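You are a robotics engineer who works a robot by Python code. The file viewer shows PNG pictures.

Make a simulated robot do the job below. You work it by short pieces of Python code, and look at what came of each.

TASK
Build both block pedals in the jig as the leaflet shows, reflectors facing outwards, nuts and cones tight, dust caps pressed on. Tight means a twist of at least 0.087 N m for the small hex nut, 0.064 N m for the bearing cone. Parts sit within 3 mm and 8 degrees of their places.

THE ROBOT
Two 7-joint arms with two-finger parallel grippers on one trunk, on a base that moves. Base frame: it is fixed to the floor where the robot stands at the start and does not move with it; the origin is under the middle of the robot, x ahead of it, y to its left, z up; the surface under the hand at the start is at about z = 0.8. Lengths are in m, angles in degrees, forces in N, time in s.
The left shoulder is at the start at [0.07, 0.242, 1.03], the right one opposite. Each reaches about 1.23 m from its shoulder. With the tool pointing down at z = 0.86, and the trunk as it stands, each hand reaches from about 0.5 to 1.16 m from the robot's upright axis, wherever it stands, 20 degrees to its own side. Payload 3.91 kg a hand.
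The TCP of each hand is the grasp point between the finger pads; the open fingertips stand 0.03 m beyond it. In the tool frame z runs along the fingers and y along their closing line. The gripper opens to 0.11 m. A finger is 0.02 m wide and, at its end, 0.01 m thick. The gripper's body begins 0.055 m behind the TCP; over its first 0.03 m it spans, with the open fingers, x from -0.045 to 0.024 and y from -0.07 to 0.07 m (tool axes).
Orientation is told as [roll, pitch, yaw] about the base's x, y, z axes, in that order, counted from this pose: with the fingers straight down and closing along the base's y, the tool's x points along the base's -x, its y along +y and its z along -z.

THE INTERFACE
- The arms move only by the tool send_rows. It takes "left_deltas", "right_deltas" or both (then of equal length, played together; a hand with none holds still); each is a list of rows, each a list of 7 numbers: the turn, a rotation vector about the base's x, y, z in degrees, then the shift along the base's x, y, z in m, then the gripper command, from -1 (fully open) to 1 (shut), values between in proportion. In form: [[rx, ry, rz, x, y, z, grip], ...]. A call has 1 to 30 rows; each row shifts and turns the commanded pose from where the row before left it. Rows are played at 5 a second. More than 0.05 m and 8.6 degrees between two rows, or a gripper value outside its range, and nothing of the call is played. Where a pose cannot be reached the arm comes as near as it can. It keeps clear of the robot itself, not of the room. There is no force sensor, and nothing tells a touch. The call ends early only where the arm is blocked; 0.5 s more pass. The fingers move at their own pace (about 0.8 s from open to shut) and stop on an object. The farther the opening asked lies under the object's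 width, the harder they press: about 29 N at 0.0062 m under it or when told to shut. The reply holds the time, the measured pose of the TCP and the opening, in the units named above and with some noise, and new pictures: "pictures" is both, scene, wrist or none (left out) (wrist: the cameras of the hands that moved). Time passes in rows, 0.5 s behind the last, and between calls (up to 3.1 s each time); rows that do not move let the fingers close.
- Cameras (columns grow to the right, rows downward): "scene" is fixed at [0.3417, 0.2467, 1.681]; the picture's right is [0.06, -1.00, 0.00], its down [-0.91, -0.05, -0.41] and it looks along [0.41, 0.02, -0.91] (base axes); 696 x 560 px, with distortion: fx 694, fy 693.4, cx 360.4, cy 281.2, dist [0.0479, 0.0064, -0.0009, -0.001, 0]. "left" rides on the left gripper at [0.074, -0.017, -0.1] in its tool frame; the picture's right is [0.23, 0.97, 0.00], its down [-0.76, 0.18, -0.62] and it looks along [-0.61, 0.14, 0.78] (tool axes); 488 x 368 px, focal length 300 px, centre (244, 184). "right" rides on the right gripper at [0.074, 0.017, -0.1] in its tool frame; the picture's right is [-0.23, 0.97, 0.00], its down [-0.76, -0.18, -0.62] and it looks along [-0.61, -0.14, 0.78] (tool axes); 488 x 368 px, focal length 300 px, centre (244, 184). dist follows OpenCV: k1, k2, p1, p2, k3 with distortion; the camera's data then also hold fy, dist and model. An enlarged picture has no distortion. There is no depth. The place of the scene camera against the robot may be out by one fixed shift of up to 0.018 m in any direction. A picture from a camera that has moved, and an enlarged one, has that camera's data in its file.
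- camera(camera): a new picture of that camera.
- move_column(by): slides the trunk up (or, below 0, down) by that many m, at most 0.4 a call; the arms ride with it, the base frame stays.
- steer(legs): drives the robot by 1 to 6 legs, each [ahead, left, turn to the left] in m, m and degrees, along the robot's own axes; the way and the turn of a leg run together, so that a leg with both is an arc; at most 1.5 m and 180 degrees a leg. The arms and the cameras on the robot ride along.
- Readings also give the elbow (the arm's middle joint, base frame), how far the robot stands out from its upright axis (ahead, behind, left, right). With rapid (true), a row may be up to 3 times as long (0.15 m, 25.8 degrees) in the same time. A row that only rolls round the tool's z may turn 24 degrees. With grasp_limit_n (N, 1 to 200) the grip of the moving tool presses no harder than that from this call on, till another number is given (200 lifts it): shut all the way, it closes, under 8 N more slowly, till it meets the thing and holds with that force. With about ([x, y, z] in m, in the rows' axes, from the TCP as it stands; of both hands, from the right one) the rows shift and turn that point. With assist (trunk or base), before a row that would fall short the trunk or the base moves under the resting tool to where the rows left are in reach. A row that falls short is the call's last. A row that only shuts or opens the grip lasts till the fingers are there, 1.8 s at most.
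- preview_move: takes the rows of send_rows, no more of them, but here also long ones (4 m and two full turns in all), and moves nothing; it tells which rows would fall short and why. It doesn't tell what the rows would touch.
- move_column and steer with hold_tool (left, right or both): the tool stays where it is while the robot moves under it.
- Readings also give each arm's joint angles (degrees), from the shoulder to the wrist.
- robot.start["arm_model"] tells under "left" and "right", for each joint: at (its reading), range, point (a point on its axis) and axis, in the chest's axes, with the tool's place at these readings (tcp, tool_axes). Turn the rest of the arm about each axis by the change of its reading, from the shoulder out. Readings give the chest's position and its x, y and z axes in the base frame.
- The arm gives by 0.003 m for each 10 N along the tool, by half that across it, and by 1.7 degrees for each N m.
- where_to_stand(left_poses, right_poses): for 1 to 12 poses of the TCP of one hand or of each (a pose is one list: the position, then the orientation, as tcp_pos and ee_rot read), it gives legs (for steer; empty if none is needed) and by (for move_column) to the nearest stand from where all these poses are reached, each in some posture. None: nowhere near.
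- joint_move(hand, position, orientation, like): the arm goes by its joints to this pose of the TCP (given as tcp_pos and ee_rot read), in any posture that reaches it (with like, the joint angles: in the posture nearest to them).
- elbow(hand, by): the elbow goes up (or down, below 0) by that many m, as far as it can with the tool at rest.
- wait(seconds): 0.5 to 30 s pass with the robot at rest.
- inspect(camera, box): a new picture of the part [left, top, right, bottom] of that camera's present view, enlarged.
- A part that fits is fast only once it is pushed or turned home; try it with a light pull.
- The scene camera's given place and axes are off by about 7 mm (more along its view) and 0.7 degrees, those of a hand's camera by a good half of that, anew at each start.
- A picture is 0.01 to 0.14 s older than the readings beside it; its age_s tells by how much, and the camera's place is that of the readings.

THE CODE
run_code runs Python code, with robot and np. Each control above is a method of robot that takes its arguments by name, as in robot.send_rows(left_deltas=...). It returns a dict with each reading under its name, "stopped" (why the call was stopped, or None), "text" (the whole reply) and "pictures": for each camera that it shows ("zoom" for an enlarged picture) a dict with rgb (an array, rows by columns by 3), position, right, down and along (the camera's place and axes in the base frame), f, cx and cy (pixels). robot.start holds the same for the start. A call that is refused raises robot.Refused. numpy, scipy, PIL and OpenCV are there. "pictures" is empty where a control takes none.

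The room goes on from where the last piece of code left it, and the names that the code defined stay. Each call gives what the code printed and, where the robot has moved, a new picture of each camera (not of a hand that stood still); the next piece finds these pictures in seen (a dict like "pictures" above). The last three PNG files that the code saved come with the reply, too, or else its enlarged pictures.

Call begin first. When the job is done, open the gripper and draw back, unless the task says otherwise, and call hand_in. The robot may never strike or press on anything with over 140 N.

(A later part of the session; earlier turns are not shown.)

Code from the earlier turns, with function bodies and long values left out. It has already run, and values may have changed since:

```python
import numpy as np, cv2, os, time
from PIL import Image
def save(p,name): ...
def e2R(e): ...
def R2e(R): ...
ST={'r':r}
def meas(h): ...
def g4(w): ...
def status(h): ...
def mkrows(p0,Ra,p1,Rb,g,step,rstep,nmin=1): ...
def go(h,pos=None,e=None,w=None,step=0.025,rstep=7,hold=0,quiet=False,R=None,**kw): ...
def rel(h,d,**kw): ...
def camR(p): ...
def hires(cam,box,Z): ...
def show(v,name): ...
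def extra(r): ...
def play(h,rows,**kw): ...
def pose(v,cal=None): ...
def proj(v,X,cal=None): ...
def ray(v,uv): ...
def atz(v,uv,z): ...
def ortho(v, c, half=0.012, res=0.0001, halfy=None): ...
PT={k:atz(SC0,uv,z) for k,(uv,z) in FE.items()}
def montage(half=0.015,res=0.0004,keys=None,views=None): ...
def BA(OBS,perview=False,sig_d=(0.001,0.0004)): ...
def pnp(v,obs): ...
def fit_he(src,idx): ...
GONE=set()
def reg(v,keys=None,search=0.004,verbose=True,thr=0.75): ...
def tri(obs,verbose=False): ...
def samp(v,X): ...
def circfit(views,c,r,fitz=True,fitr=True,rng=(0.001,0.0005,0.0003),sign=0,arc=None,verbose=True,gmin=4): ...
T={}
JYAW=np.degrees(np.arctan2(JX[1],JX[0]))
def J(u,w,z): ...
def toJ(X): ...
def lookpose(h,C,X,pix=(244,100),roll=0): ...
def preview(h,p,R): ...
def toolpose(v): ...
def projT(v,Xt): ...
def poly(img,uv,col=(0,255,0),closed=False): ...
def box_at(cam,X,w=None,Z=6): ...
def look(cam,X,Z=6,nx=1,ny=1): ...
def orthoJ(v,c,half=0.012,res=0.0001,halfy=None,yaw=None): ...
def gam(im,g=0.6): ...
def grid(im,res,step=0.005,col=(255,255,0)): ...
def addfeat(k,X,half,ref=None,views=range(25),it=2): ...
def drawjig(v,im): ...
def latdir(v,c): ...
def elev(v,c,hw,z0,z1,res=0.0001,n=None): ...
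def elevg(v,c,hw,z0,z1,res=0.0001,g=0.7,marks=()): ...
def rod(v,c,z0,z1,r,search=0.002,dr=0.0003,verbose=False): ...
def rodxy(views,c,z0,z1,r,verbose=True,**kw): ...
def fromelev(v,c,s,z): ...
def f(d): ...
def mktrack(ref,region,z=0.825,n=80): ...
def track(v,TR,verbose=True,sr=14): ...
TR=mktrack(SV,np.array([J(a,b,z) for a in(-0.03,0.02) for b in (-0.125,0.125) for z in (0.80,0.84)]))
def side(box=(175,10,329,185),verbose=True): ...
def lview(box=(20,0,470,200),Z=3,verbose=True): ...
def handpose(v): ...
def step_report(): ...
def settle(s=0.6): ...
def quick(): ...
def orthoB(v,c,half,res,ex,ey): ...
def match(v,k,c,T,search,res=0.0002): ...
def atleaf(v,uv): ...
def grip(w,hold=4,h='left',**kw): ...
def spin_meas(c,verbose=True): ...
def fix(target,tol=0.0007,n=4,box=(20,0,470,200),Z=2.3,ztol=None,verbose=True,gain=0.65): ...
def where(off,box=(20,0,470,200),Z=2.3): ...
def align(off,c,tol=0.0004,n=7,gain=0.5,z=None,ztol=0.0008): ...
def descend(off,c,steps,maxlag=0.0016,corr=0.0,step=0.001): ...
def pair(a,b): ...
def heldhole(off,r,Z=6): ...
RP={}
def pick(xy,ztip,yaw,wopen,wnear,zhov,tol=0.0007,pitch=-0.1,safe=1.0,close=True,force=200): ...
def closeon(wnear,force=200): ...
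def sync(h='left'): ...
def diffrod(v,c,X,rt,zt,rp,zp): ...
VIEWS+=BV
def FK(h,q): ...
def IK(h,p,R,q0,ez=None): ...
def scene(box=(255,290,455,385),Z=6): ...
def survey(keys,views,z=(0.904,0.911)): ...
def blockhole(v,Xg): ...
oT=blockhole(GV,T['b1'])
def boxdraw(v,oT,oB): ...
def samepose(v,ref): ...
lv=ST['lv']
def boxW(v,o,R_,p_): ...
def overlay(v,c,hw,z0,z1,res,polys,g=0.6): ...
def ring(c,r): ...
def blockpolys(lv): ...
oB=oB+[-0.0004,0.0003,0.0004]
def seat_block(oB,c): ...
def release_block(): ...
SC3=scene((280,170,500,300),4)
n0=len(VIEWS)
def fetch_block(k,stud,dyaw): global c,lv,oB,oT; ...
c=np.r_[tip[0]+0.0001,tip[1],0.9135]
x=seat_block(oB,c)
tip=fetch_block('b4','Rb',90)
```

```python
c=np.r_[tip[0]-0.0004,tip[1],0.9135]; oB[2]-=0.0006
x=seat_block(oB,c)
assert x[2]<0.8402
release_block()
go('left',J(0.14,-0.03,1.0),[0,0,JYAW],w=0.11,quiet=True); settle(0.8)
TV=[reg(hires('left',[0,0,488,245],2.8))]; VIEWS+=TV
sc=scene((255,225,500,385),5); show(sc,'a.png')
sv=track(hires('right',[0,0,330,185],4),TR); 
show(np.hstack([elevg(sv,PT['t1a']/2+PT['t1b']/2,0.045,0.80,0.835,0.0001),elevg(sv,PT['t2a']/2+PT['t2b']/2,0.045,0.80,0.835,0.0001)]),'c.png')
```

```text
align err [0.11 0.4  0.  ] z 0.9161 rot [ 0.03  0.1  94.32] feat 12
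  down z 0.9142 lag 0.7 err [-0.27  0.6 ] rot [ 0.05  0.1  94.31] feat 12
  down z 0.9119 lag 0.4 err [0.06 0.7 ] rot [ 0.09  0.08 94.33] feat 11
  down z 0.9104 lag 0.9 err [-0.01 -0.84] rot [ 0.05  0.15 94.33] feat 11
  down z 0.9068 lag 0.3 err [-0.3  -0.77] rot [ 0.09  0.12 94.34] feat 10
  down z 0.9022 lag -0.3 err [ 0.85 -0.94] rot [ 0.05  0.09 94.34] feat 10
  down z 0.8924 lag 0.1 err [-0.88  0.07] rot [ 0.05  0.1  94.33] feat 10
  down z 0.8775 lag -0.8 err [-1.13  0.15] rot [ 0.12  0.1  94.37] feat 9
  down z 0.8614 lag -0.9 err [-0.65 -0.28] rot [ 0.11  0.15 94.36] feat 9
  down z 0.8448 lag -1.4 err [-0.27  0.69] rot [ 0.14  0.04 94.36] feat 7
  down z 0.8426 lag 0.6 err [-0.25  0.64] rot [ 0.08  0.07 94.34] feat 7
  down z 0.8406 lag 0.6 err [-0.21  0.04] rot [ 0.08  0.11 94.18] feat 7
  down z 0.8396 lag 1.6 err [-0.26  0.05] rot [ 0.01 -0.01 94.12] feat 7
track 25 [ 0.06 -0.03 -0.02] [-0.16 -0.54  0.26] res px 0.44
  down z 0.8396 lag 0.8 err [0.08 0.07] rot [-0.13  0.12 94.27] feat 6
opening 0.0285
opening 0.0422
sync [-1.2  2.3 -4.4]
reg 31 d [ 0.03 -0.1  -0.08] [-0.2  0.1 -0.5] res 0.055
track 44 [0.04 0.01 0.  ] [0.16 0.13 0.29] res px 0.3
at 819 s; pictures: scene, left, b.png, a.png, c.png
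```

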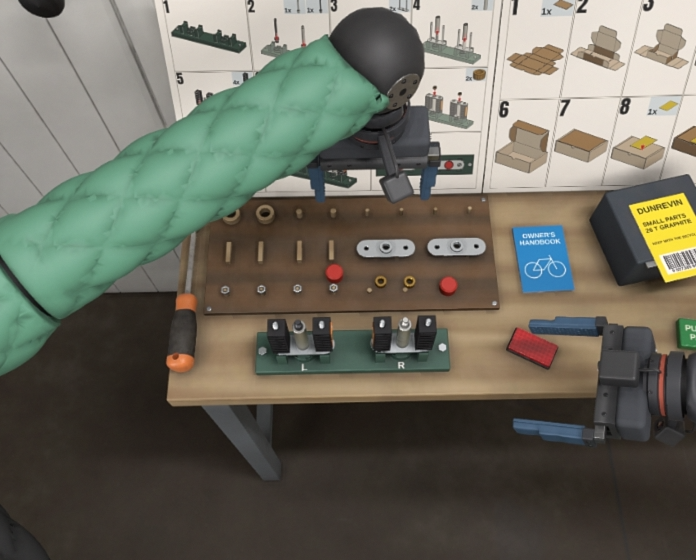

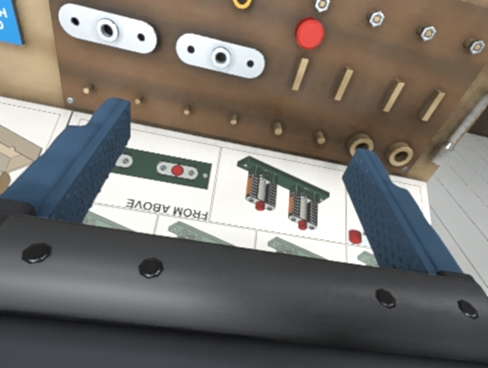

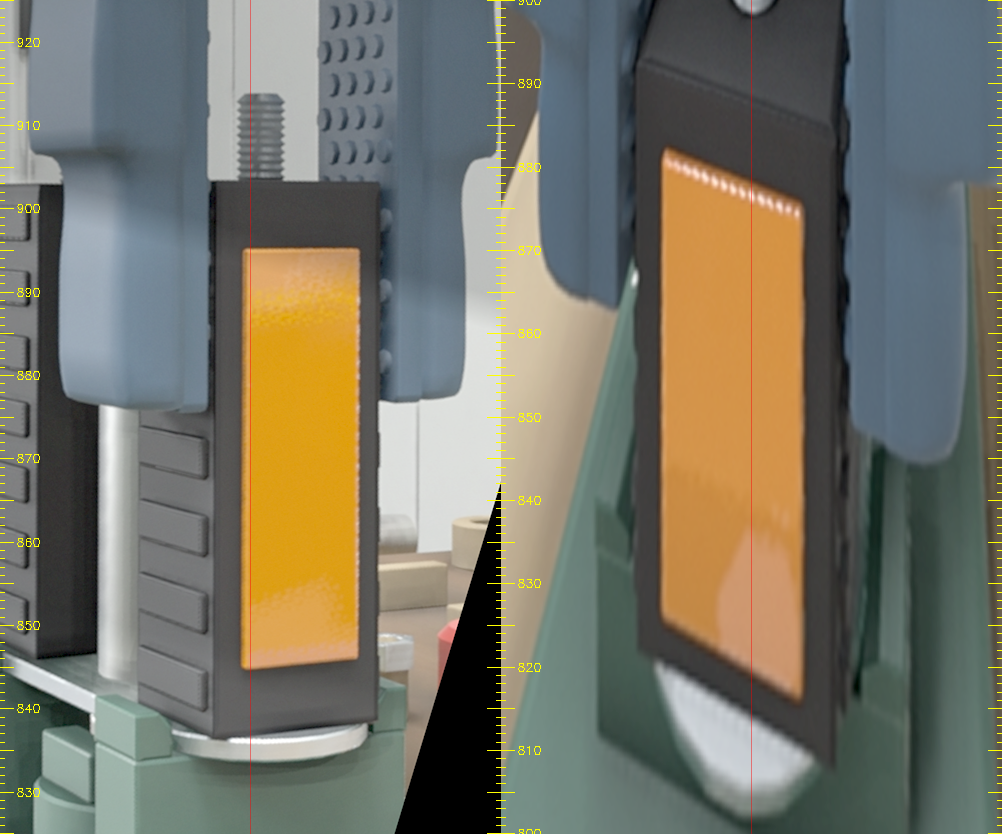

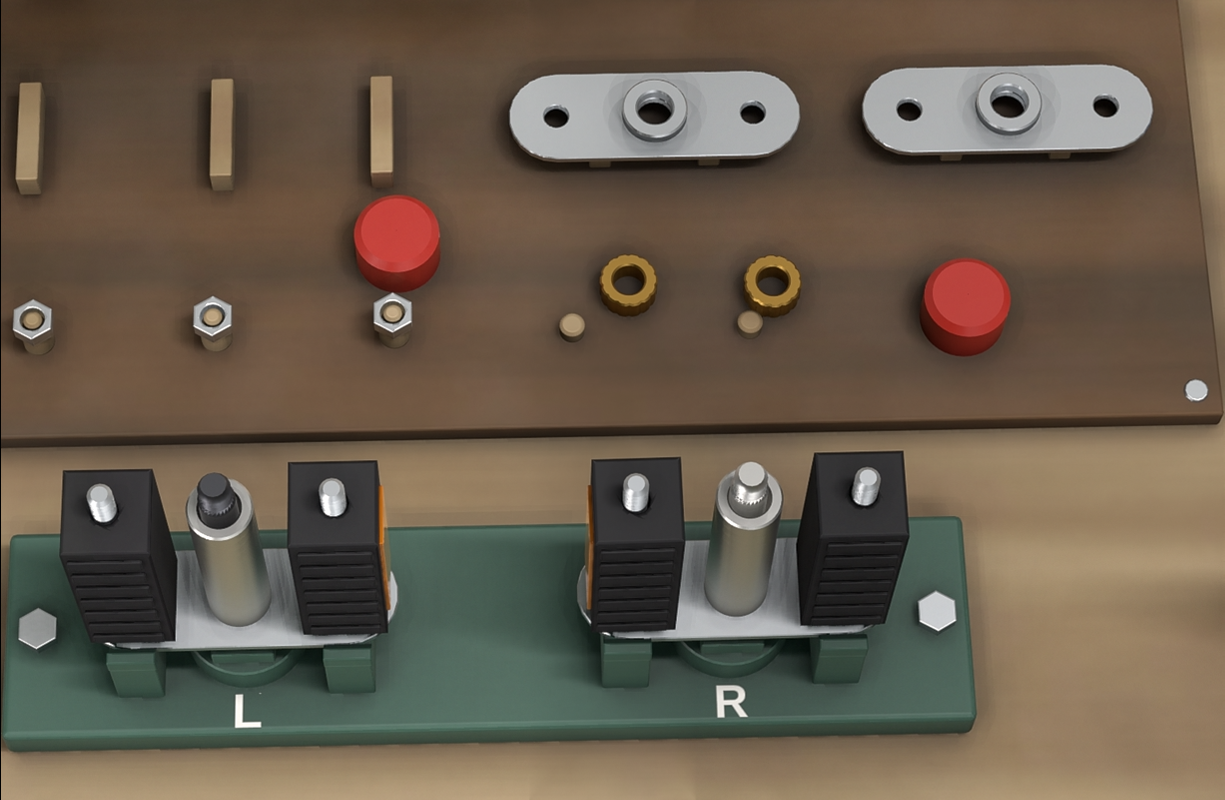

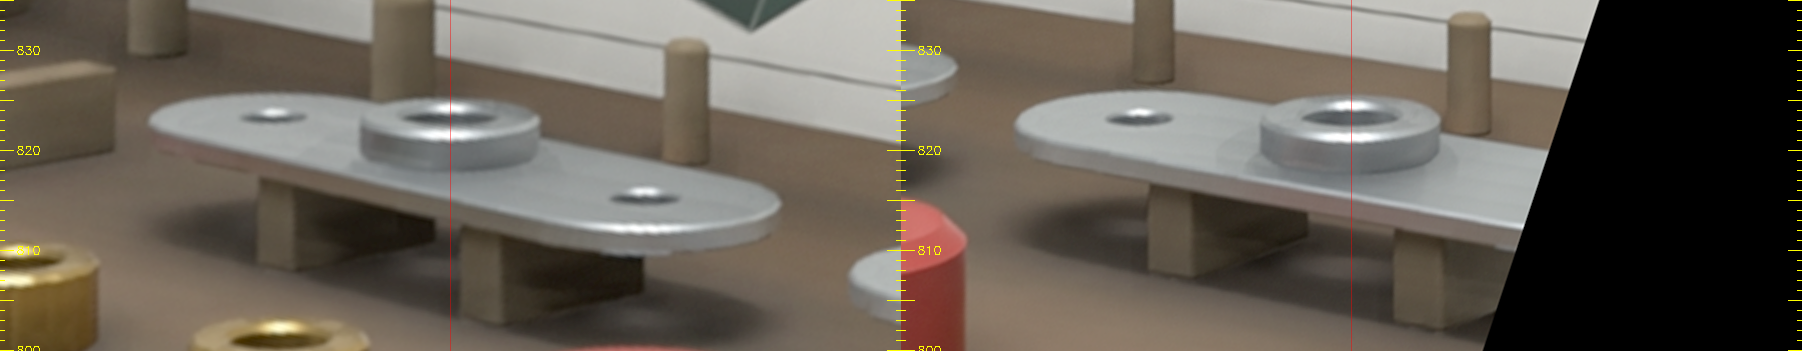

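```python
SC4=scene((190,170,510,385),4)
n0=len(VIEWS)-1
for p,yw in ((J(0.10,-0.10,1.0),-40),(J(0.10,-0.08,1.0),50),(J(-0.01,-0.04,1.02),-50),(J(-0.01,-0.04,1.02),50),(J(-0.01,0.05,1.02),50),(J(-0.01,0.06,1.02),-50)):
    go('left',p,[0,0,JYAW+yw],w=0.11,quiet=True); settle(0.8); VIEWS.append(reg(hires('left',[0,0,488,245],2.8)))
NV=VIEWS[n0:]
for k,w in (('pg4',-0.0723),('pg5',-0.1204),('pg6',-0.1685)):
    addfeat(k,J(0.204,w,0.8211),0.005,ref=SC4,views=range(n0,len(VIEWS)))
addfeat('rBR',J(0.2259,-0.1915,0.808),0.0045,ref=SC4,views=range(n0,len(VIEWS)))
for i,w in enumerate((0.1679,0.1239,0.0707,0.0267)):
    addfeat(f'rb{i}',J(0.1305,w,0.8176),0.005,ref=SC4,views=range(25,len(VIEWS)))
def tipfit(k,views,verbose=True):
    s=k[1]=='s'; cc,r_=circfit(views,np.r_[RP[k][:2],0.9177 if s else 0.9137],0.0029 if s else 0.002,fitz=False,fitr=False,rng=(0.0012,0.0005,0.0002),verbose=False)
    if verbose: print(k,cc.round(5),(toJ(cc)[:2]*1000).round(2))
    return cc
for k in RP:
    RP[k]=tipfit(k,NV[3:]+[sc])
    print('    scene only',(toJ(tipfit(k,[sc],False))[:2]*1000).round(2))
for k in ('t1a','t1b','t2a','t2b'):
    T[k],_=circfit([10,22,SC4]+NV[:3],PT[k],0.0033,rng=(0.0008,0.0004,0.0002)); print(toJ(T[k]))
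for k in ('t1','t2'):
    T[k],_=circfit([10,22,SC4]+NV[:3],(T[k+'a']+T[k+'b'])/2+[0,0,0.0035],0.0048,rng=(0.0008,0.0004,0.0002)); print(toJ(T[k]),pair(T[k+'a'],T[k+'b']))
```

```text
reg 21 d [ 0.06  0.02 -0.08] [ 0.2 -0.4 -0.1] res 0.089
reg 25 d [ 0.01 -0.03 -0.03] [-0.6  1.5 -0.6] res 0.082
reg 26 d [-0.04 -0.01 -0.01] [ 0.7 -2.3 -0.5] res 0.054
reg 21 d [-0.03 -0.05  0.13] [-0.5  0.5 -1. ] res 0.074
reg 18 d [ 0.06 -0.08  0.05] [-1.4  0.1 -0.1] res 0.066
reg 29 d [0.03 0.02 0.03] [ 0.2 -0.8  0.2] res 0.04
pg4 [ 0.2037 -0.0724  0.8212] 6 4e-05
pg5 [ 0.2039 -0.1205  0.821 ] 6 6e-05
pg6 [ 0.2038 -0.1685  0.8211] 5 6e-05
rBR [ 0.2257 -0.1916  0.8078] 4 0.00016
rb0 [0.1308 0.1679 0.8175] 11 9e-05
rb1 [0.1308 0.1239 0.8175] 13 8e-05
rb2 [0.1306 0.0708 0.8175] 15 6e-05
rb3 [0.1305 0.0267 0.8175] 17 5e-05
La [0.6419 0.3588 0.9137] [-0.04 89.27]
    scene only [-0.24 89.13]
Ls [0.644  0.3319 0.9177] [ 0.04 62.33]
    scene only [-0.08 62.25]
Lb [0.646  0.3048 0.9137] [ 0.11 35.12]
    scene only [ 0.02 35.04]
Ra [0.6509 0.2338 0.9137] [ -0.21 -36.05]
    scene only [ -0.28 -36.03]
Rs [0.653  0.2072 0.9177] [  0.  -62.7]
    scene only [ -0.03 -62.73]
Rb [0.6551 0.1799 0.9137] [  0.07 -90.11]
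    scene only [  0.04 -90.13]
circ [0.7937 0.2591 0.8204] d=6.62 n 395 med 0.089 inl 0.68
[ 0.1441 -0.0212  0.8203]
circ [0.7978 0.2052 0.8204] d=6.88 n 391 med 0.084 inl 0.72
[ 0.1442 -0.0753  0.8204]
circ [0.8007 0.1622 0.8204] d=6.78 n 404 med 0.079 inl 0.71
[ 0.144  -0.1184  0.8204]
circ [0.8046 0.1083 0.8205] d=6.80 n 330 med 0.081 inl 0.70
[ 0.1439 -0.1724  0.8205]
circ [0.7958 0.2322 0.8238] d=9.88 n 378 med 0.084 inl 0.72
[ 0.1442 -0.0482  0.8238] (array([0.7957, 0.2321, 0.8203]), np.float64(4.272877145527135))
circ [0.8025 0.1354 0.8244] d=10.04 n 379 med 0.09 inl 0.64
[ 0.1439 -0.1452  0.8244] (array([0.8027, 0.1353, 0.8204]), np.float64(4.088629169908063))
at 839 s; pictures: scene, left, 3365_zoom.png, 3366_zoom.png, 3367_zoom.png
```

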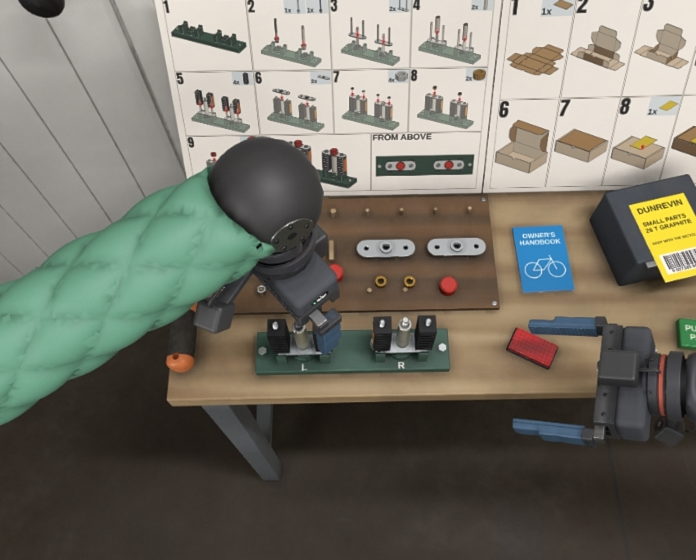

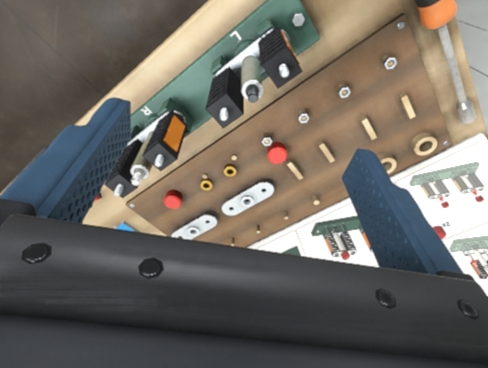

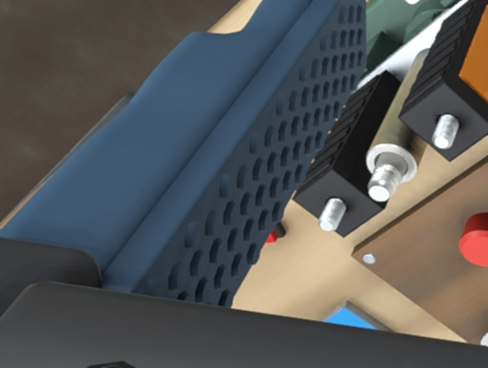

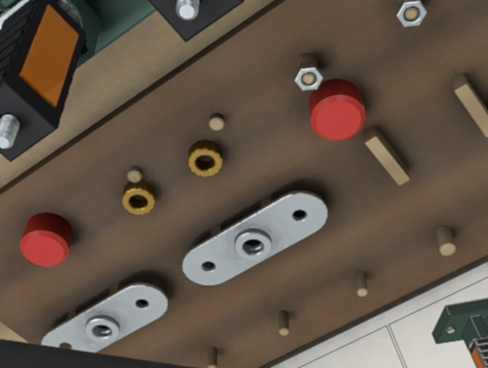

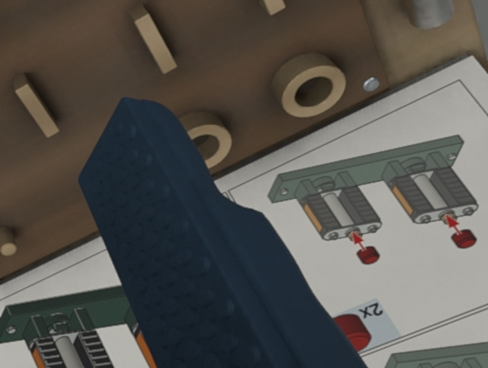

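```python
sync()
def tholes(v,guess):
    """near hole and boss hole of a held top plate, in tool axes"""
    tp,tR=toolpose(v); z6=samepose(hires('left',[175,50,329,225],6),v); out=[]
    for g,r_ in zip(guess,(0.0034,0.0049,0.0034)):
        try:
            hc,_=circfit([z6],tp+tR@g,r_,fitz=False,fitr=False,rng=(0.0012,0.0005,0.0002)); out.append(tR.T@(hc-tp))
        except Exception as ex: out.append(g)
    return np.array(out),z6
def fetch_top(k,side_):
    global oH,c,lv,oC
    m,yw=pair(T[k+'a'],T[k+'b'])
    GV=pick(m,0.8148,yw-90-0.2,0.042,0.031,0.835,safe=0.98,tol=0.0006); tp,tR=toolpose(GV)
    GONE.update([k+'a',k+'b'])
    oH,G6=tholes(GV,[tR.T@(T[k+s]-tp) for s in ('a','','b')]); print(oH*1000)
    rel('left',[0,0,0.012],step=0.004,quiet=True); rel('left',[0,0,0.14],step=0.02,quiet=True); sync()
    c=np.r_[((RP[side_+'a']+RP[side_+'b'])/2)[:2],0.9177]; yw=pair(RP[side_+'a'],RP[side_+'b'])[1]
    go('left',[c[0],c[1],0.985],[0,0,yw-90-0.2],step=0.02); sync(); go('left',[c[0],c[1],0.955],step=0.006,quiet=True); settle(0.8)
    lv=lview(); oH,H6=tholes(lv,oH); print(oH*1000); tp,tR=toolpose(lv)
    for s,o in zip('asb',oH): print(s,((tp+tR@o-RP[side_+s])*1000).round(2))
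    ims=[]
    for v in (G6,H6):
        im=gam(v['img'],0.9)
        for o,r_ in zip(oH,(0.0034,0.0049,0.0034)): poly(im,projT(v,ring(o,r_)),(0,255,0),True)
        ims.append(im)
    show(np.hstack(ims),'c.png')
    sv=side((175,30,329,205))
    show(overlay(sv,c,0.035,0.89,0.95,0.00007,[ring(tp+tR@(o*[1,1,0]+[0,0,oH[0][2]+0.002]),r_) for o,r_ in zip(oH,(0.0034,0.0049,0.0034))]+[ring(RP[side_+s],0.002) for s in 'asb']),'b.png')
fetch_top('t1','L')
```

```text
fix err mm [-0.95  2.53 -3.01] feat 6 rot [ -0.27   0.15 -85.97]
  fix err mm [-0.69  0.98 -1.52] feat 7 rot [ -0.13   0.07 -85.91]
  fix err mm [ 0.83 -0.02 -1.74] feat 7 rot [ -0.16   0.07 -86.07]
  fix err mm [-0.33  1.35 -0.29] feat 7 rot [ -0.19   0.21 -86.04]
  fix err mm [-0.29  0.45  0.13] feat 6 rot [ -0.26   0.22 -86.07]
opening 0.0314
opening 0.0263
opening 0.0258
reg 7 d [ 0.03  0.   -0.17] [-0.7 -1.   0.1] res 0.215
grasp tcp [0.7957 0.2325 0.8449] [ -0.0301  -0.0369 -86.076 ]
circ [0.7935 0.2596 0.8204] d=6.80 n 61 med 0.037 inl 0.94
circ [0.7955 0.2324 0.8238] d=9.80 n 70 med 0.023 inl 0.97
circ [0.7973 0.2058 0.8204] d=6.80 n 65 med 0.034 inl 0.85
[[ 27.22    -0.3456  24.5094]
 [ -0.034   -0.1902  21.1003]
 [-26.7576  -0.2347  24.5383]]
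sync [ 0.4 -4.5  1.1]
left t=861.2 pos=[0.6446 0.3364 0.9845] rot=[0.0, 0.0, -86.0] open=0.0258 err(mm)=[ 0.7  4.6 -0.5] rerr=[ 0.  -0.  -0.1] q=[109.6, 65.0, -95.5, 119.2, 102.8, -96.4, -31.5]
sync [ 0.9  4.5 -0.3]
reg 10 d [-0.03 -0.02  0.04] [-0.7 -0.7 -0.1] res 0.056
circ [0.641  0.3562 0.9293] d=6.80 n 69 med 0.041 inl 0.99
circ [0.643  0.329  0.9328] d=9.80 n 67 med 0.026 inl 0.96
circ [0.6449 0.3023 0.9294] d=6.80 n 66 med 0.042 inl 0.90
[[ 27.2721  -0.3518  24.5094]
 [  0.0137  -0.2242  21.1002]
 [-26.7414  -0.2442  24.5383]]
a [-0.93 -2.56 15.64]
s [-0.93 -2.88 15.07]
b [-1.11 -2.43 15.66]
track 25 [ 0.04 -0.18  0.  ] [-0.09  0.6  -0.13] res px 0.35
at 864 s; pictures: scene, left, a.png, c.png, b.png
```

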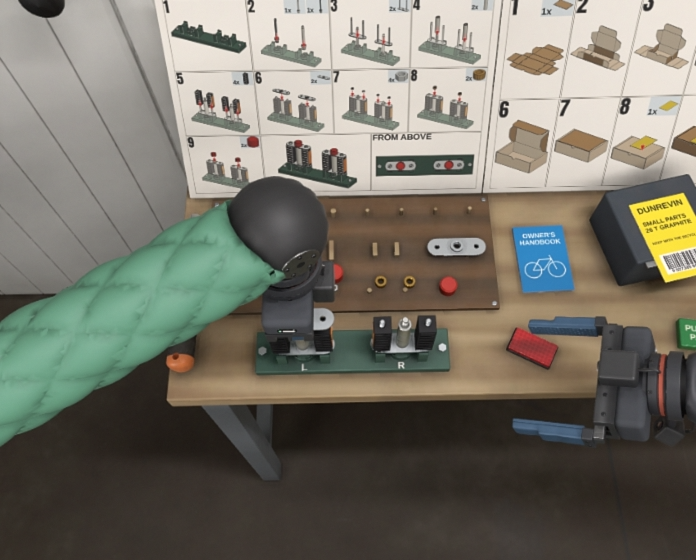

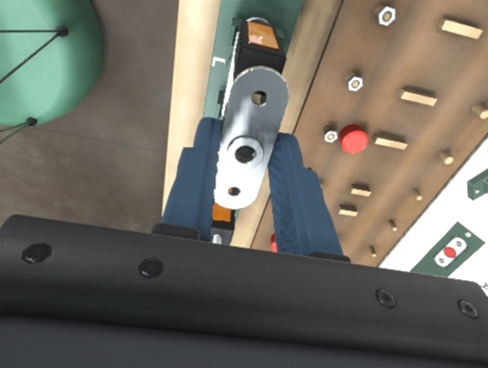

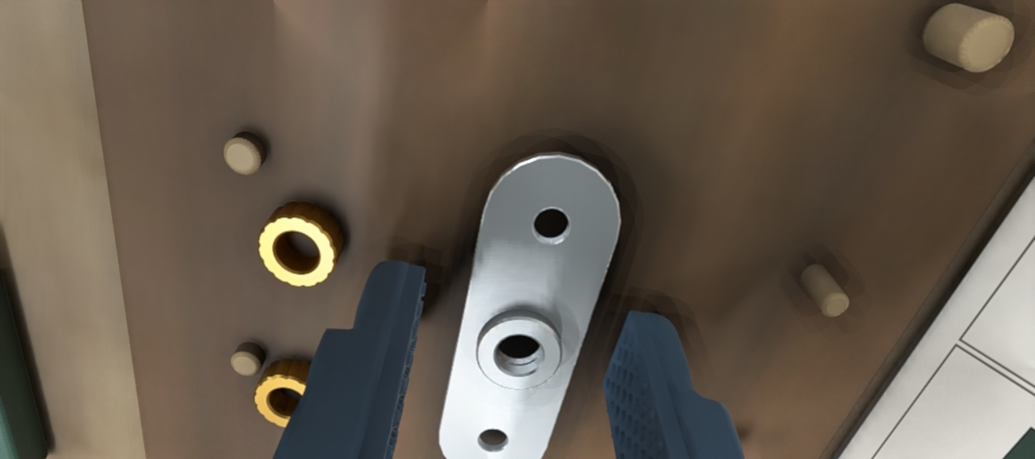

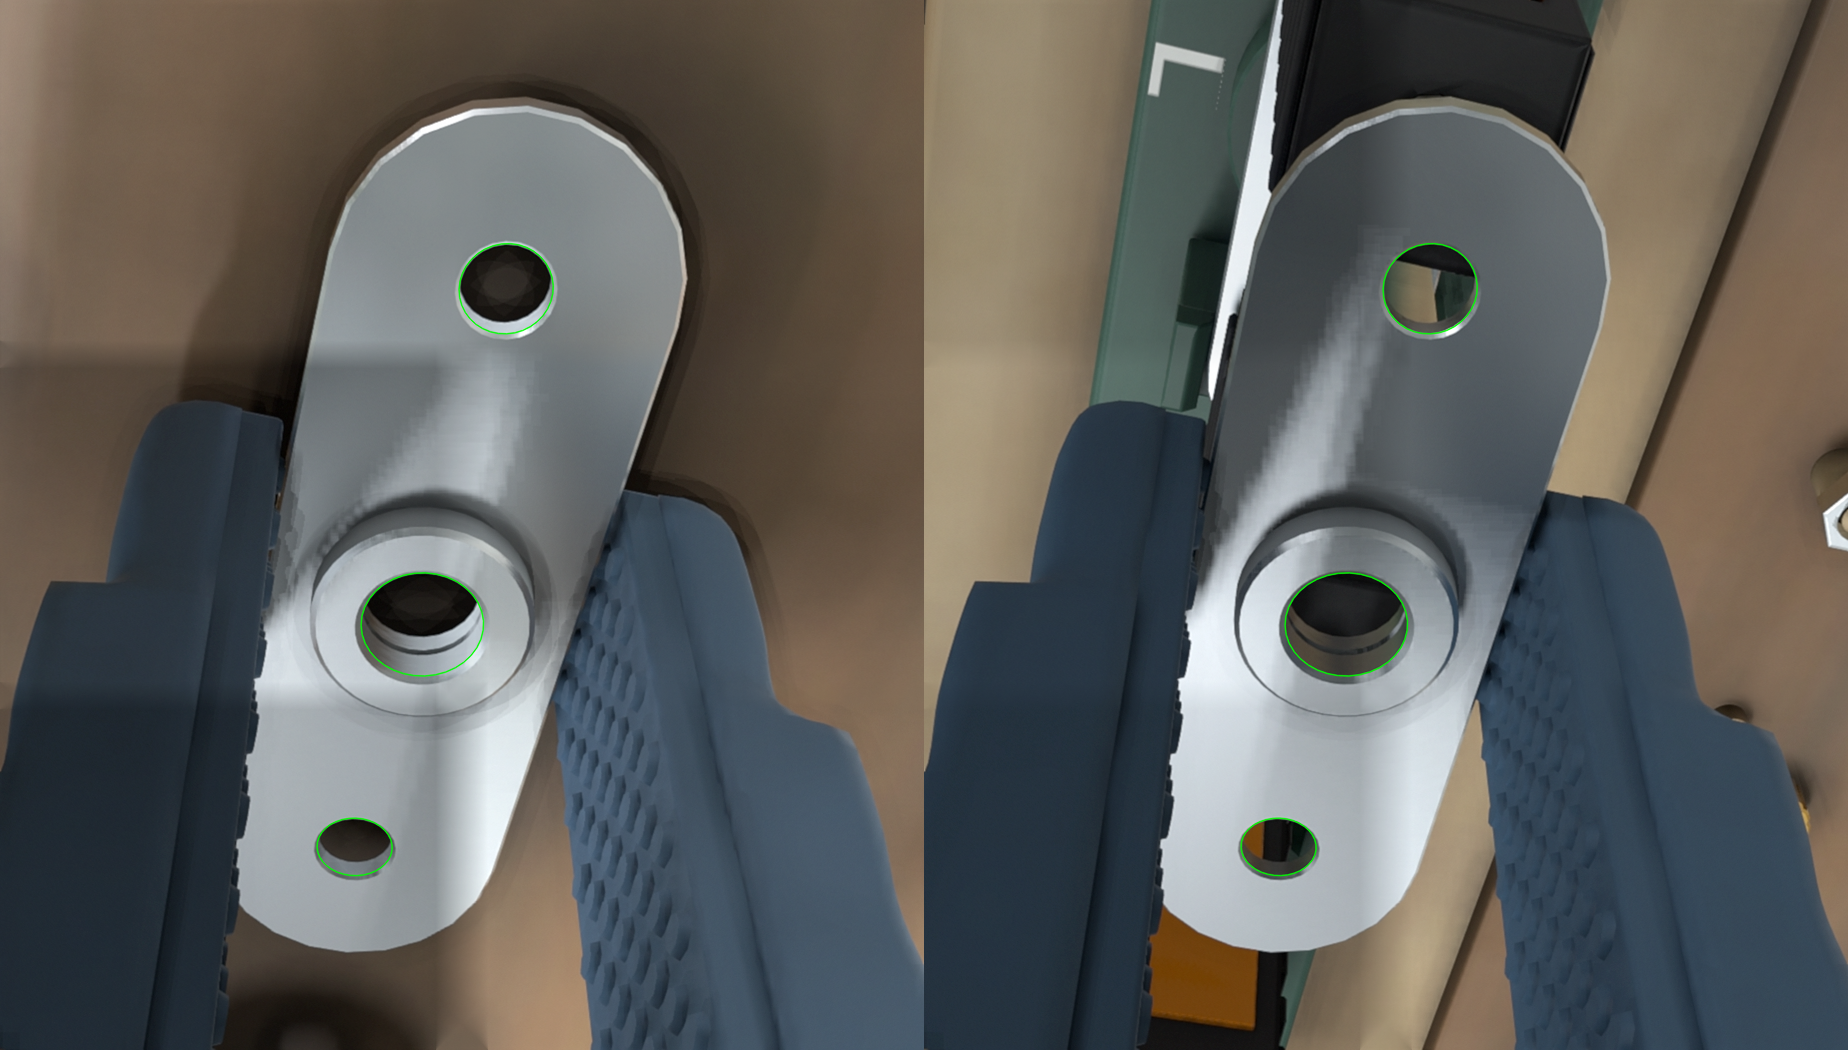

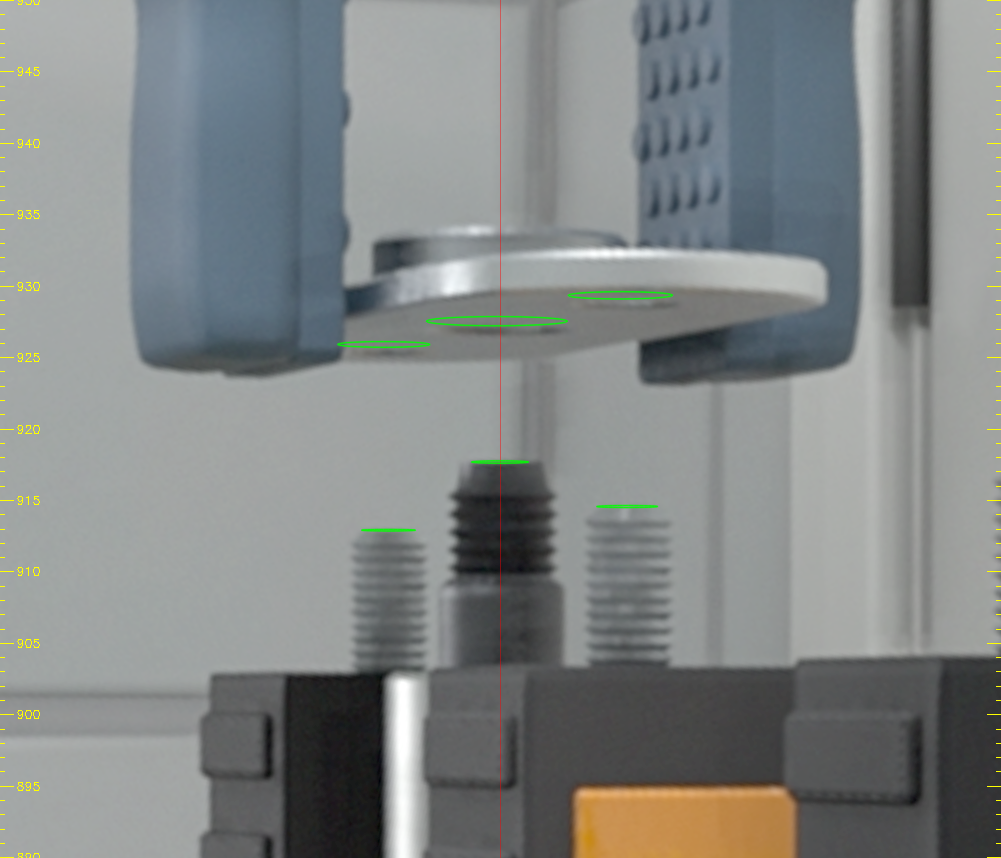

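```python
def seat_top(oC,c,side_):
    x,R,k=where(oC); e=c-x
    rel('left',[e[0]*0.6,e[1]*0.6,0.9205-x[2]],step=0.0015,quiet=True)
    x,ok=align(oC,c,0.0008,n=6,gain=0.5); assert ok
    x,ok=descend(oC,c,[x[2]-0.9175,0.0018],corr=0.3)
    x,ok=align(oC,c,0.00045,n=8,gain=0.45)
    assert np.linalg.norm((x-c)[:2])<0.0007
    x,ok=descend(oC,c,[0.002,0.002,0.002,0.002,0.002],corr=0.3,maxlag=0.002)
    if ok: x,ok=descend(oC,c,[max(0.0005,x[2]-0.9035),0.0015],corr=0.3,maxlag=0.002)
    sv=side(); lv=ST['lv']; H6=hires('left',[175,50,329,225],6)
    show(elevg(sv,c,0.035,0.885,0.935,0.00007),'b.png'); show(H6,'c.png')
    return x
oC=np.array([0.0,-0.0001,0.0269]); x=seat_top(oC,c,'L')
```

```text
align err [0.46 0.57 0.  ] z 0.9218 rot [  0.03  -0.09 -85.94] feat 10
  down z 0.9179 lag 0.4 err [0.82 0.36] rot [ -0.    -0.05 -85.94] feat 10
  down z 0.9157 lag -0.0 err [0.61 0.45] rot [ -0.02  -0.1  -85.95] feat 10
  align err [0.61 0.42 0.  ] z 0.9157 rot [ -0.02  -0.1  -85.95] feat 10
  align err [0.61 0.41 0.  ] z 0.9157 rot [ -0.02  -0.09 -85.95] feat 10
  align err [0.62 0.64 0.  ] z 0.9147 rot [  0.03  -0.07 -85.94] feat 10
  align err [-0.58  0.57  0.  ] z 0.9151 rot [ -0.05  -0.1  -85.96] feat 10
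  align err [-0.52 -0.17  0.  ] z 0.9151 rot [  0.02  -0.05 -85.94] feat 10
  align err [0.38 0.24 0.  ] z 0.9143 rot [  0.04  -0.   -85.94] feat 10
  align err [0.36 0.27 0.  ] z 0.9143 rot [  0.04   0.01 -85.94] feat 10
  down z 0.9133 lag 1.1 err [0.32 0.41] rot [  0.07   0.   -85.93] feat 10
  down z 0.9110 lag 0.8 err [ 0.05 -0.03] rot [  0.02  -0.04 -85.94] feat 10
  down z 0.9085 lag 0.3 err [-0.14 -0.63] rot [  0.    -0.07 -85.95] feat 10
  down z 0.9062 lag -0.0 err [ 0.58 -0.24] rot [  0.02  -0.07 -85.95] feat 10
  down z 0.9043 lag 0.1 err [ 0.38 -0.57] rot [ -0.    -0.06 -85.95] feat 10
  down z 0.9035 lag -0.0 err [ 0.14 -0.37] rot [ -0.01  -0.04 -85.95] feat 10
  down z 0.9035 lag 1.4 err [ 0.1  -0.22] rot [ -0.01  -0.03 -85.96] feat 10
track 31 [ 0.03 -0.13  0.02] [-0.08  0.61 -0.1 ] res px 0.29
at 886 s; pictures: scene, left, b.png, c.png
```

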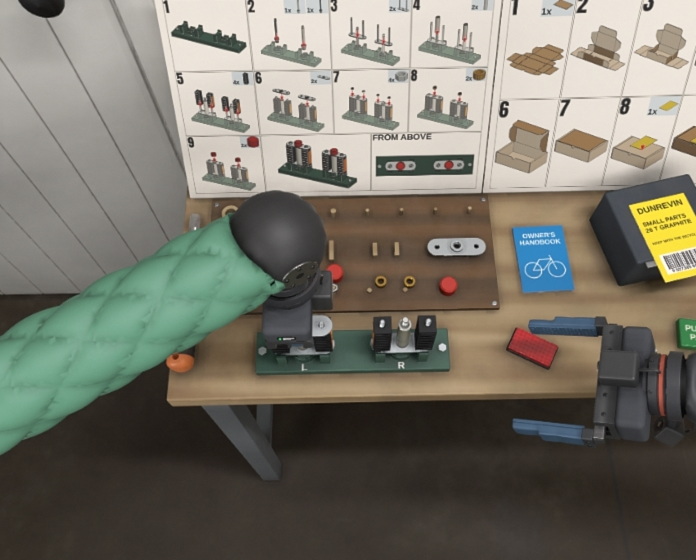

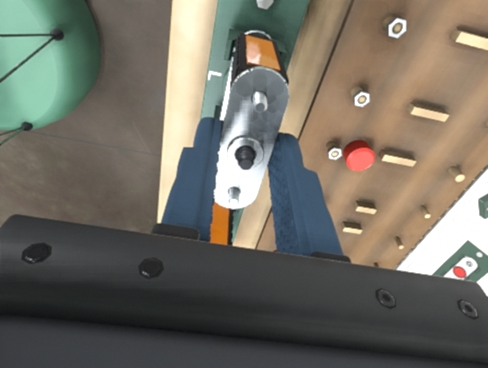

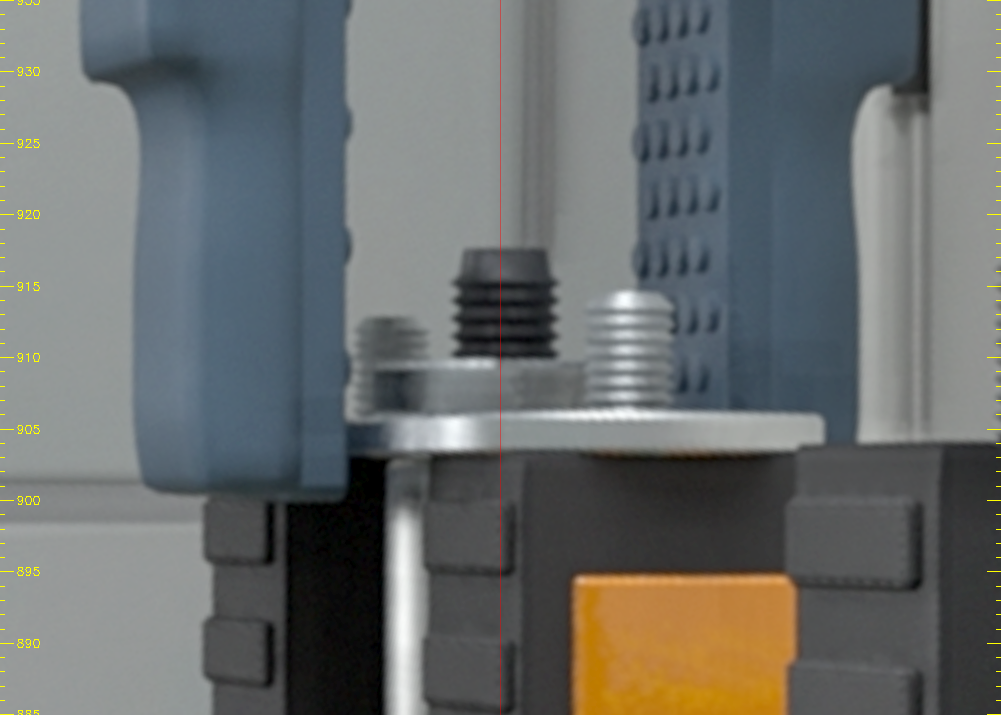

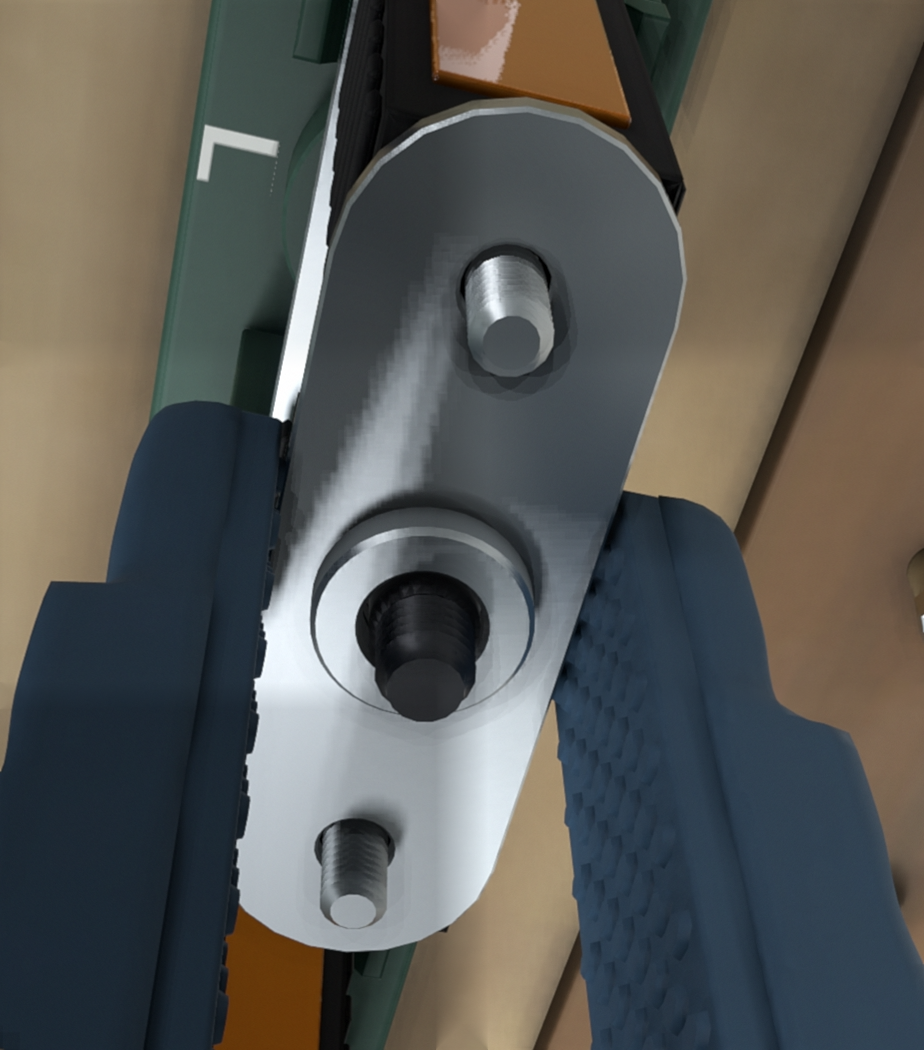

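```python
grip(0.031,hold=3); grip(0.044,hold=3)
rel('left',[0,0,0.06],step=0.01,quiet=True); sync()
fetch_top('t2','R')
```

```text
opening 0.0308
opening 0.0438
  fix err mm [-1.11  1.95 -2.42] feat 4 rot [ -0.19  -0.04 -85.67]
  fix err mm [ 0.13  1.11 -1.99] feat 5 rot [ -0.07   0.05 -85.54]
  fix err mm [-0.58  0.37 -2.18] feat 5 rot [ -0.07   0.08 -85.61]
  fix err mm [-0.55  0.55 -0.66] feat 5 rot [ -0.08   0.09 -85.61]
  fix err mm [0.03 0.32 0.14] feat 4 rot [ -0.16   0.15 -85.61]
opening 0.0309
opening 0.0268
opening 0.0257
reg 5 d [-0.04  0.05  0.02] [ 0.2 -1.9 -0.5] res 0.413
grasp tcp [0.8026 0.1353 0.8448] [  0.0618   0.0113 -86.1906]
circ [0.8006 0.1623 0.8204] d=6.80 n 52 med 0.074 inl 0.70
circ [0.8019 0.1356 0.8244] d=9.80 n 49 med 0.068 inl 0.80
circ [0.8042 0.1089 0.8205] d=6.80 n 68 med 0.048 inl 0.89
[[ 27.0852  -0.1883  24.4769]
 [  0.3027  -0.7368  20.3977]
 [-26.4598  -0.1402  24.3012]]
left t=913.5 pos=[0.6526 0.2068 0.9861] rot=[-0.1, -0.1, -85.8] open=0.0257 err(mm)=[-0.4 -0.   1.1] rerr=[-0.1  0.1 -0.1] q=[109.2, 52.5, -95.2, 118.9, 104.7, -93.0, -19.5]
reg 6 d [-0.08 -0.01  0.08] [-0.8 -1.6 -0.4] res 0.058
circ [0.651  0.2317 0.9307] d=6.80 n 69 med 0.047 inl 0.94
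circ [0.6528 0.2049 0.9348] d=9.80 n 53 med 0.069 inl 0.75
circ [0.6552 0.178  0.931 ] d=6.80 n 67 med 0.041 inl 0.87
[[ 27.4817  -0.4236  24.4762]
 [  0.5726  -0.5843  20.3971]
 [-26.3693  -0.1569  24.301 ]]
a [ 0.07 -2.06 16.96]
s [-0.27 -2.34 17.1 ]
b [ 0.07 -1.85 17.26]
track 22 [ 0.05 -0.05 -0.02] [-0.17 -0.27  0.27] res px 0.36
at 916 s; pictures: scene, left, a.png, c.png, b.png
```

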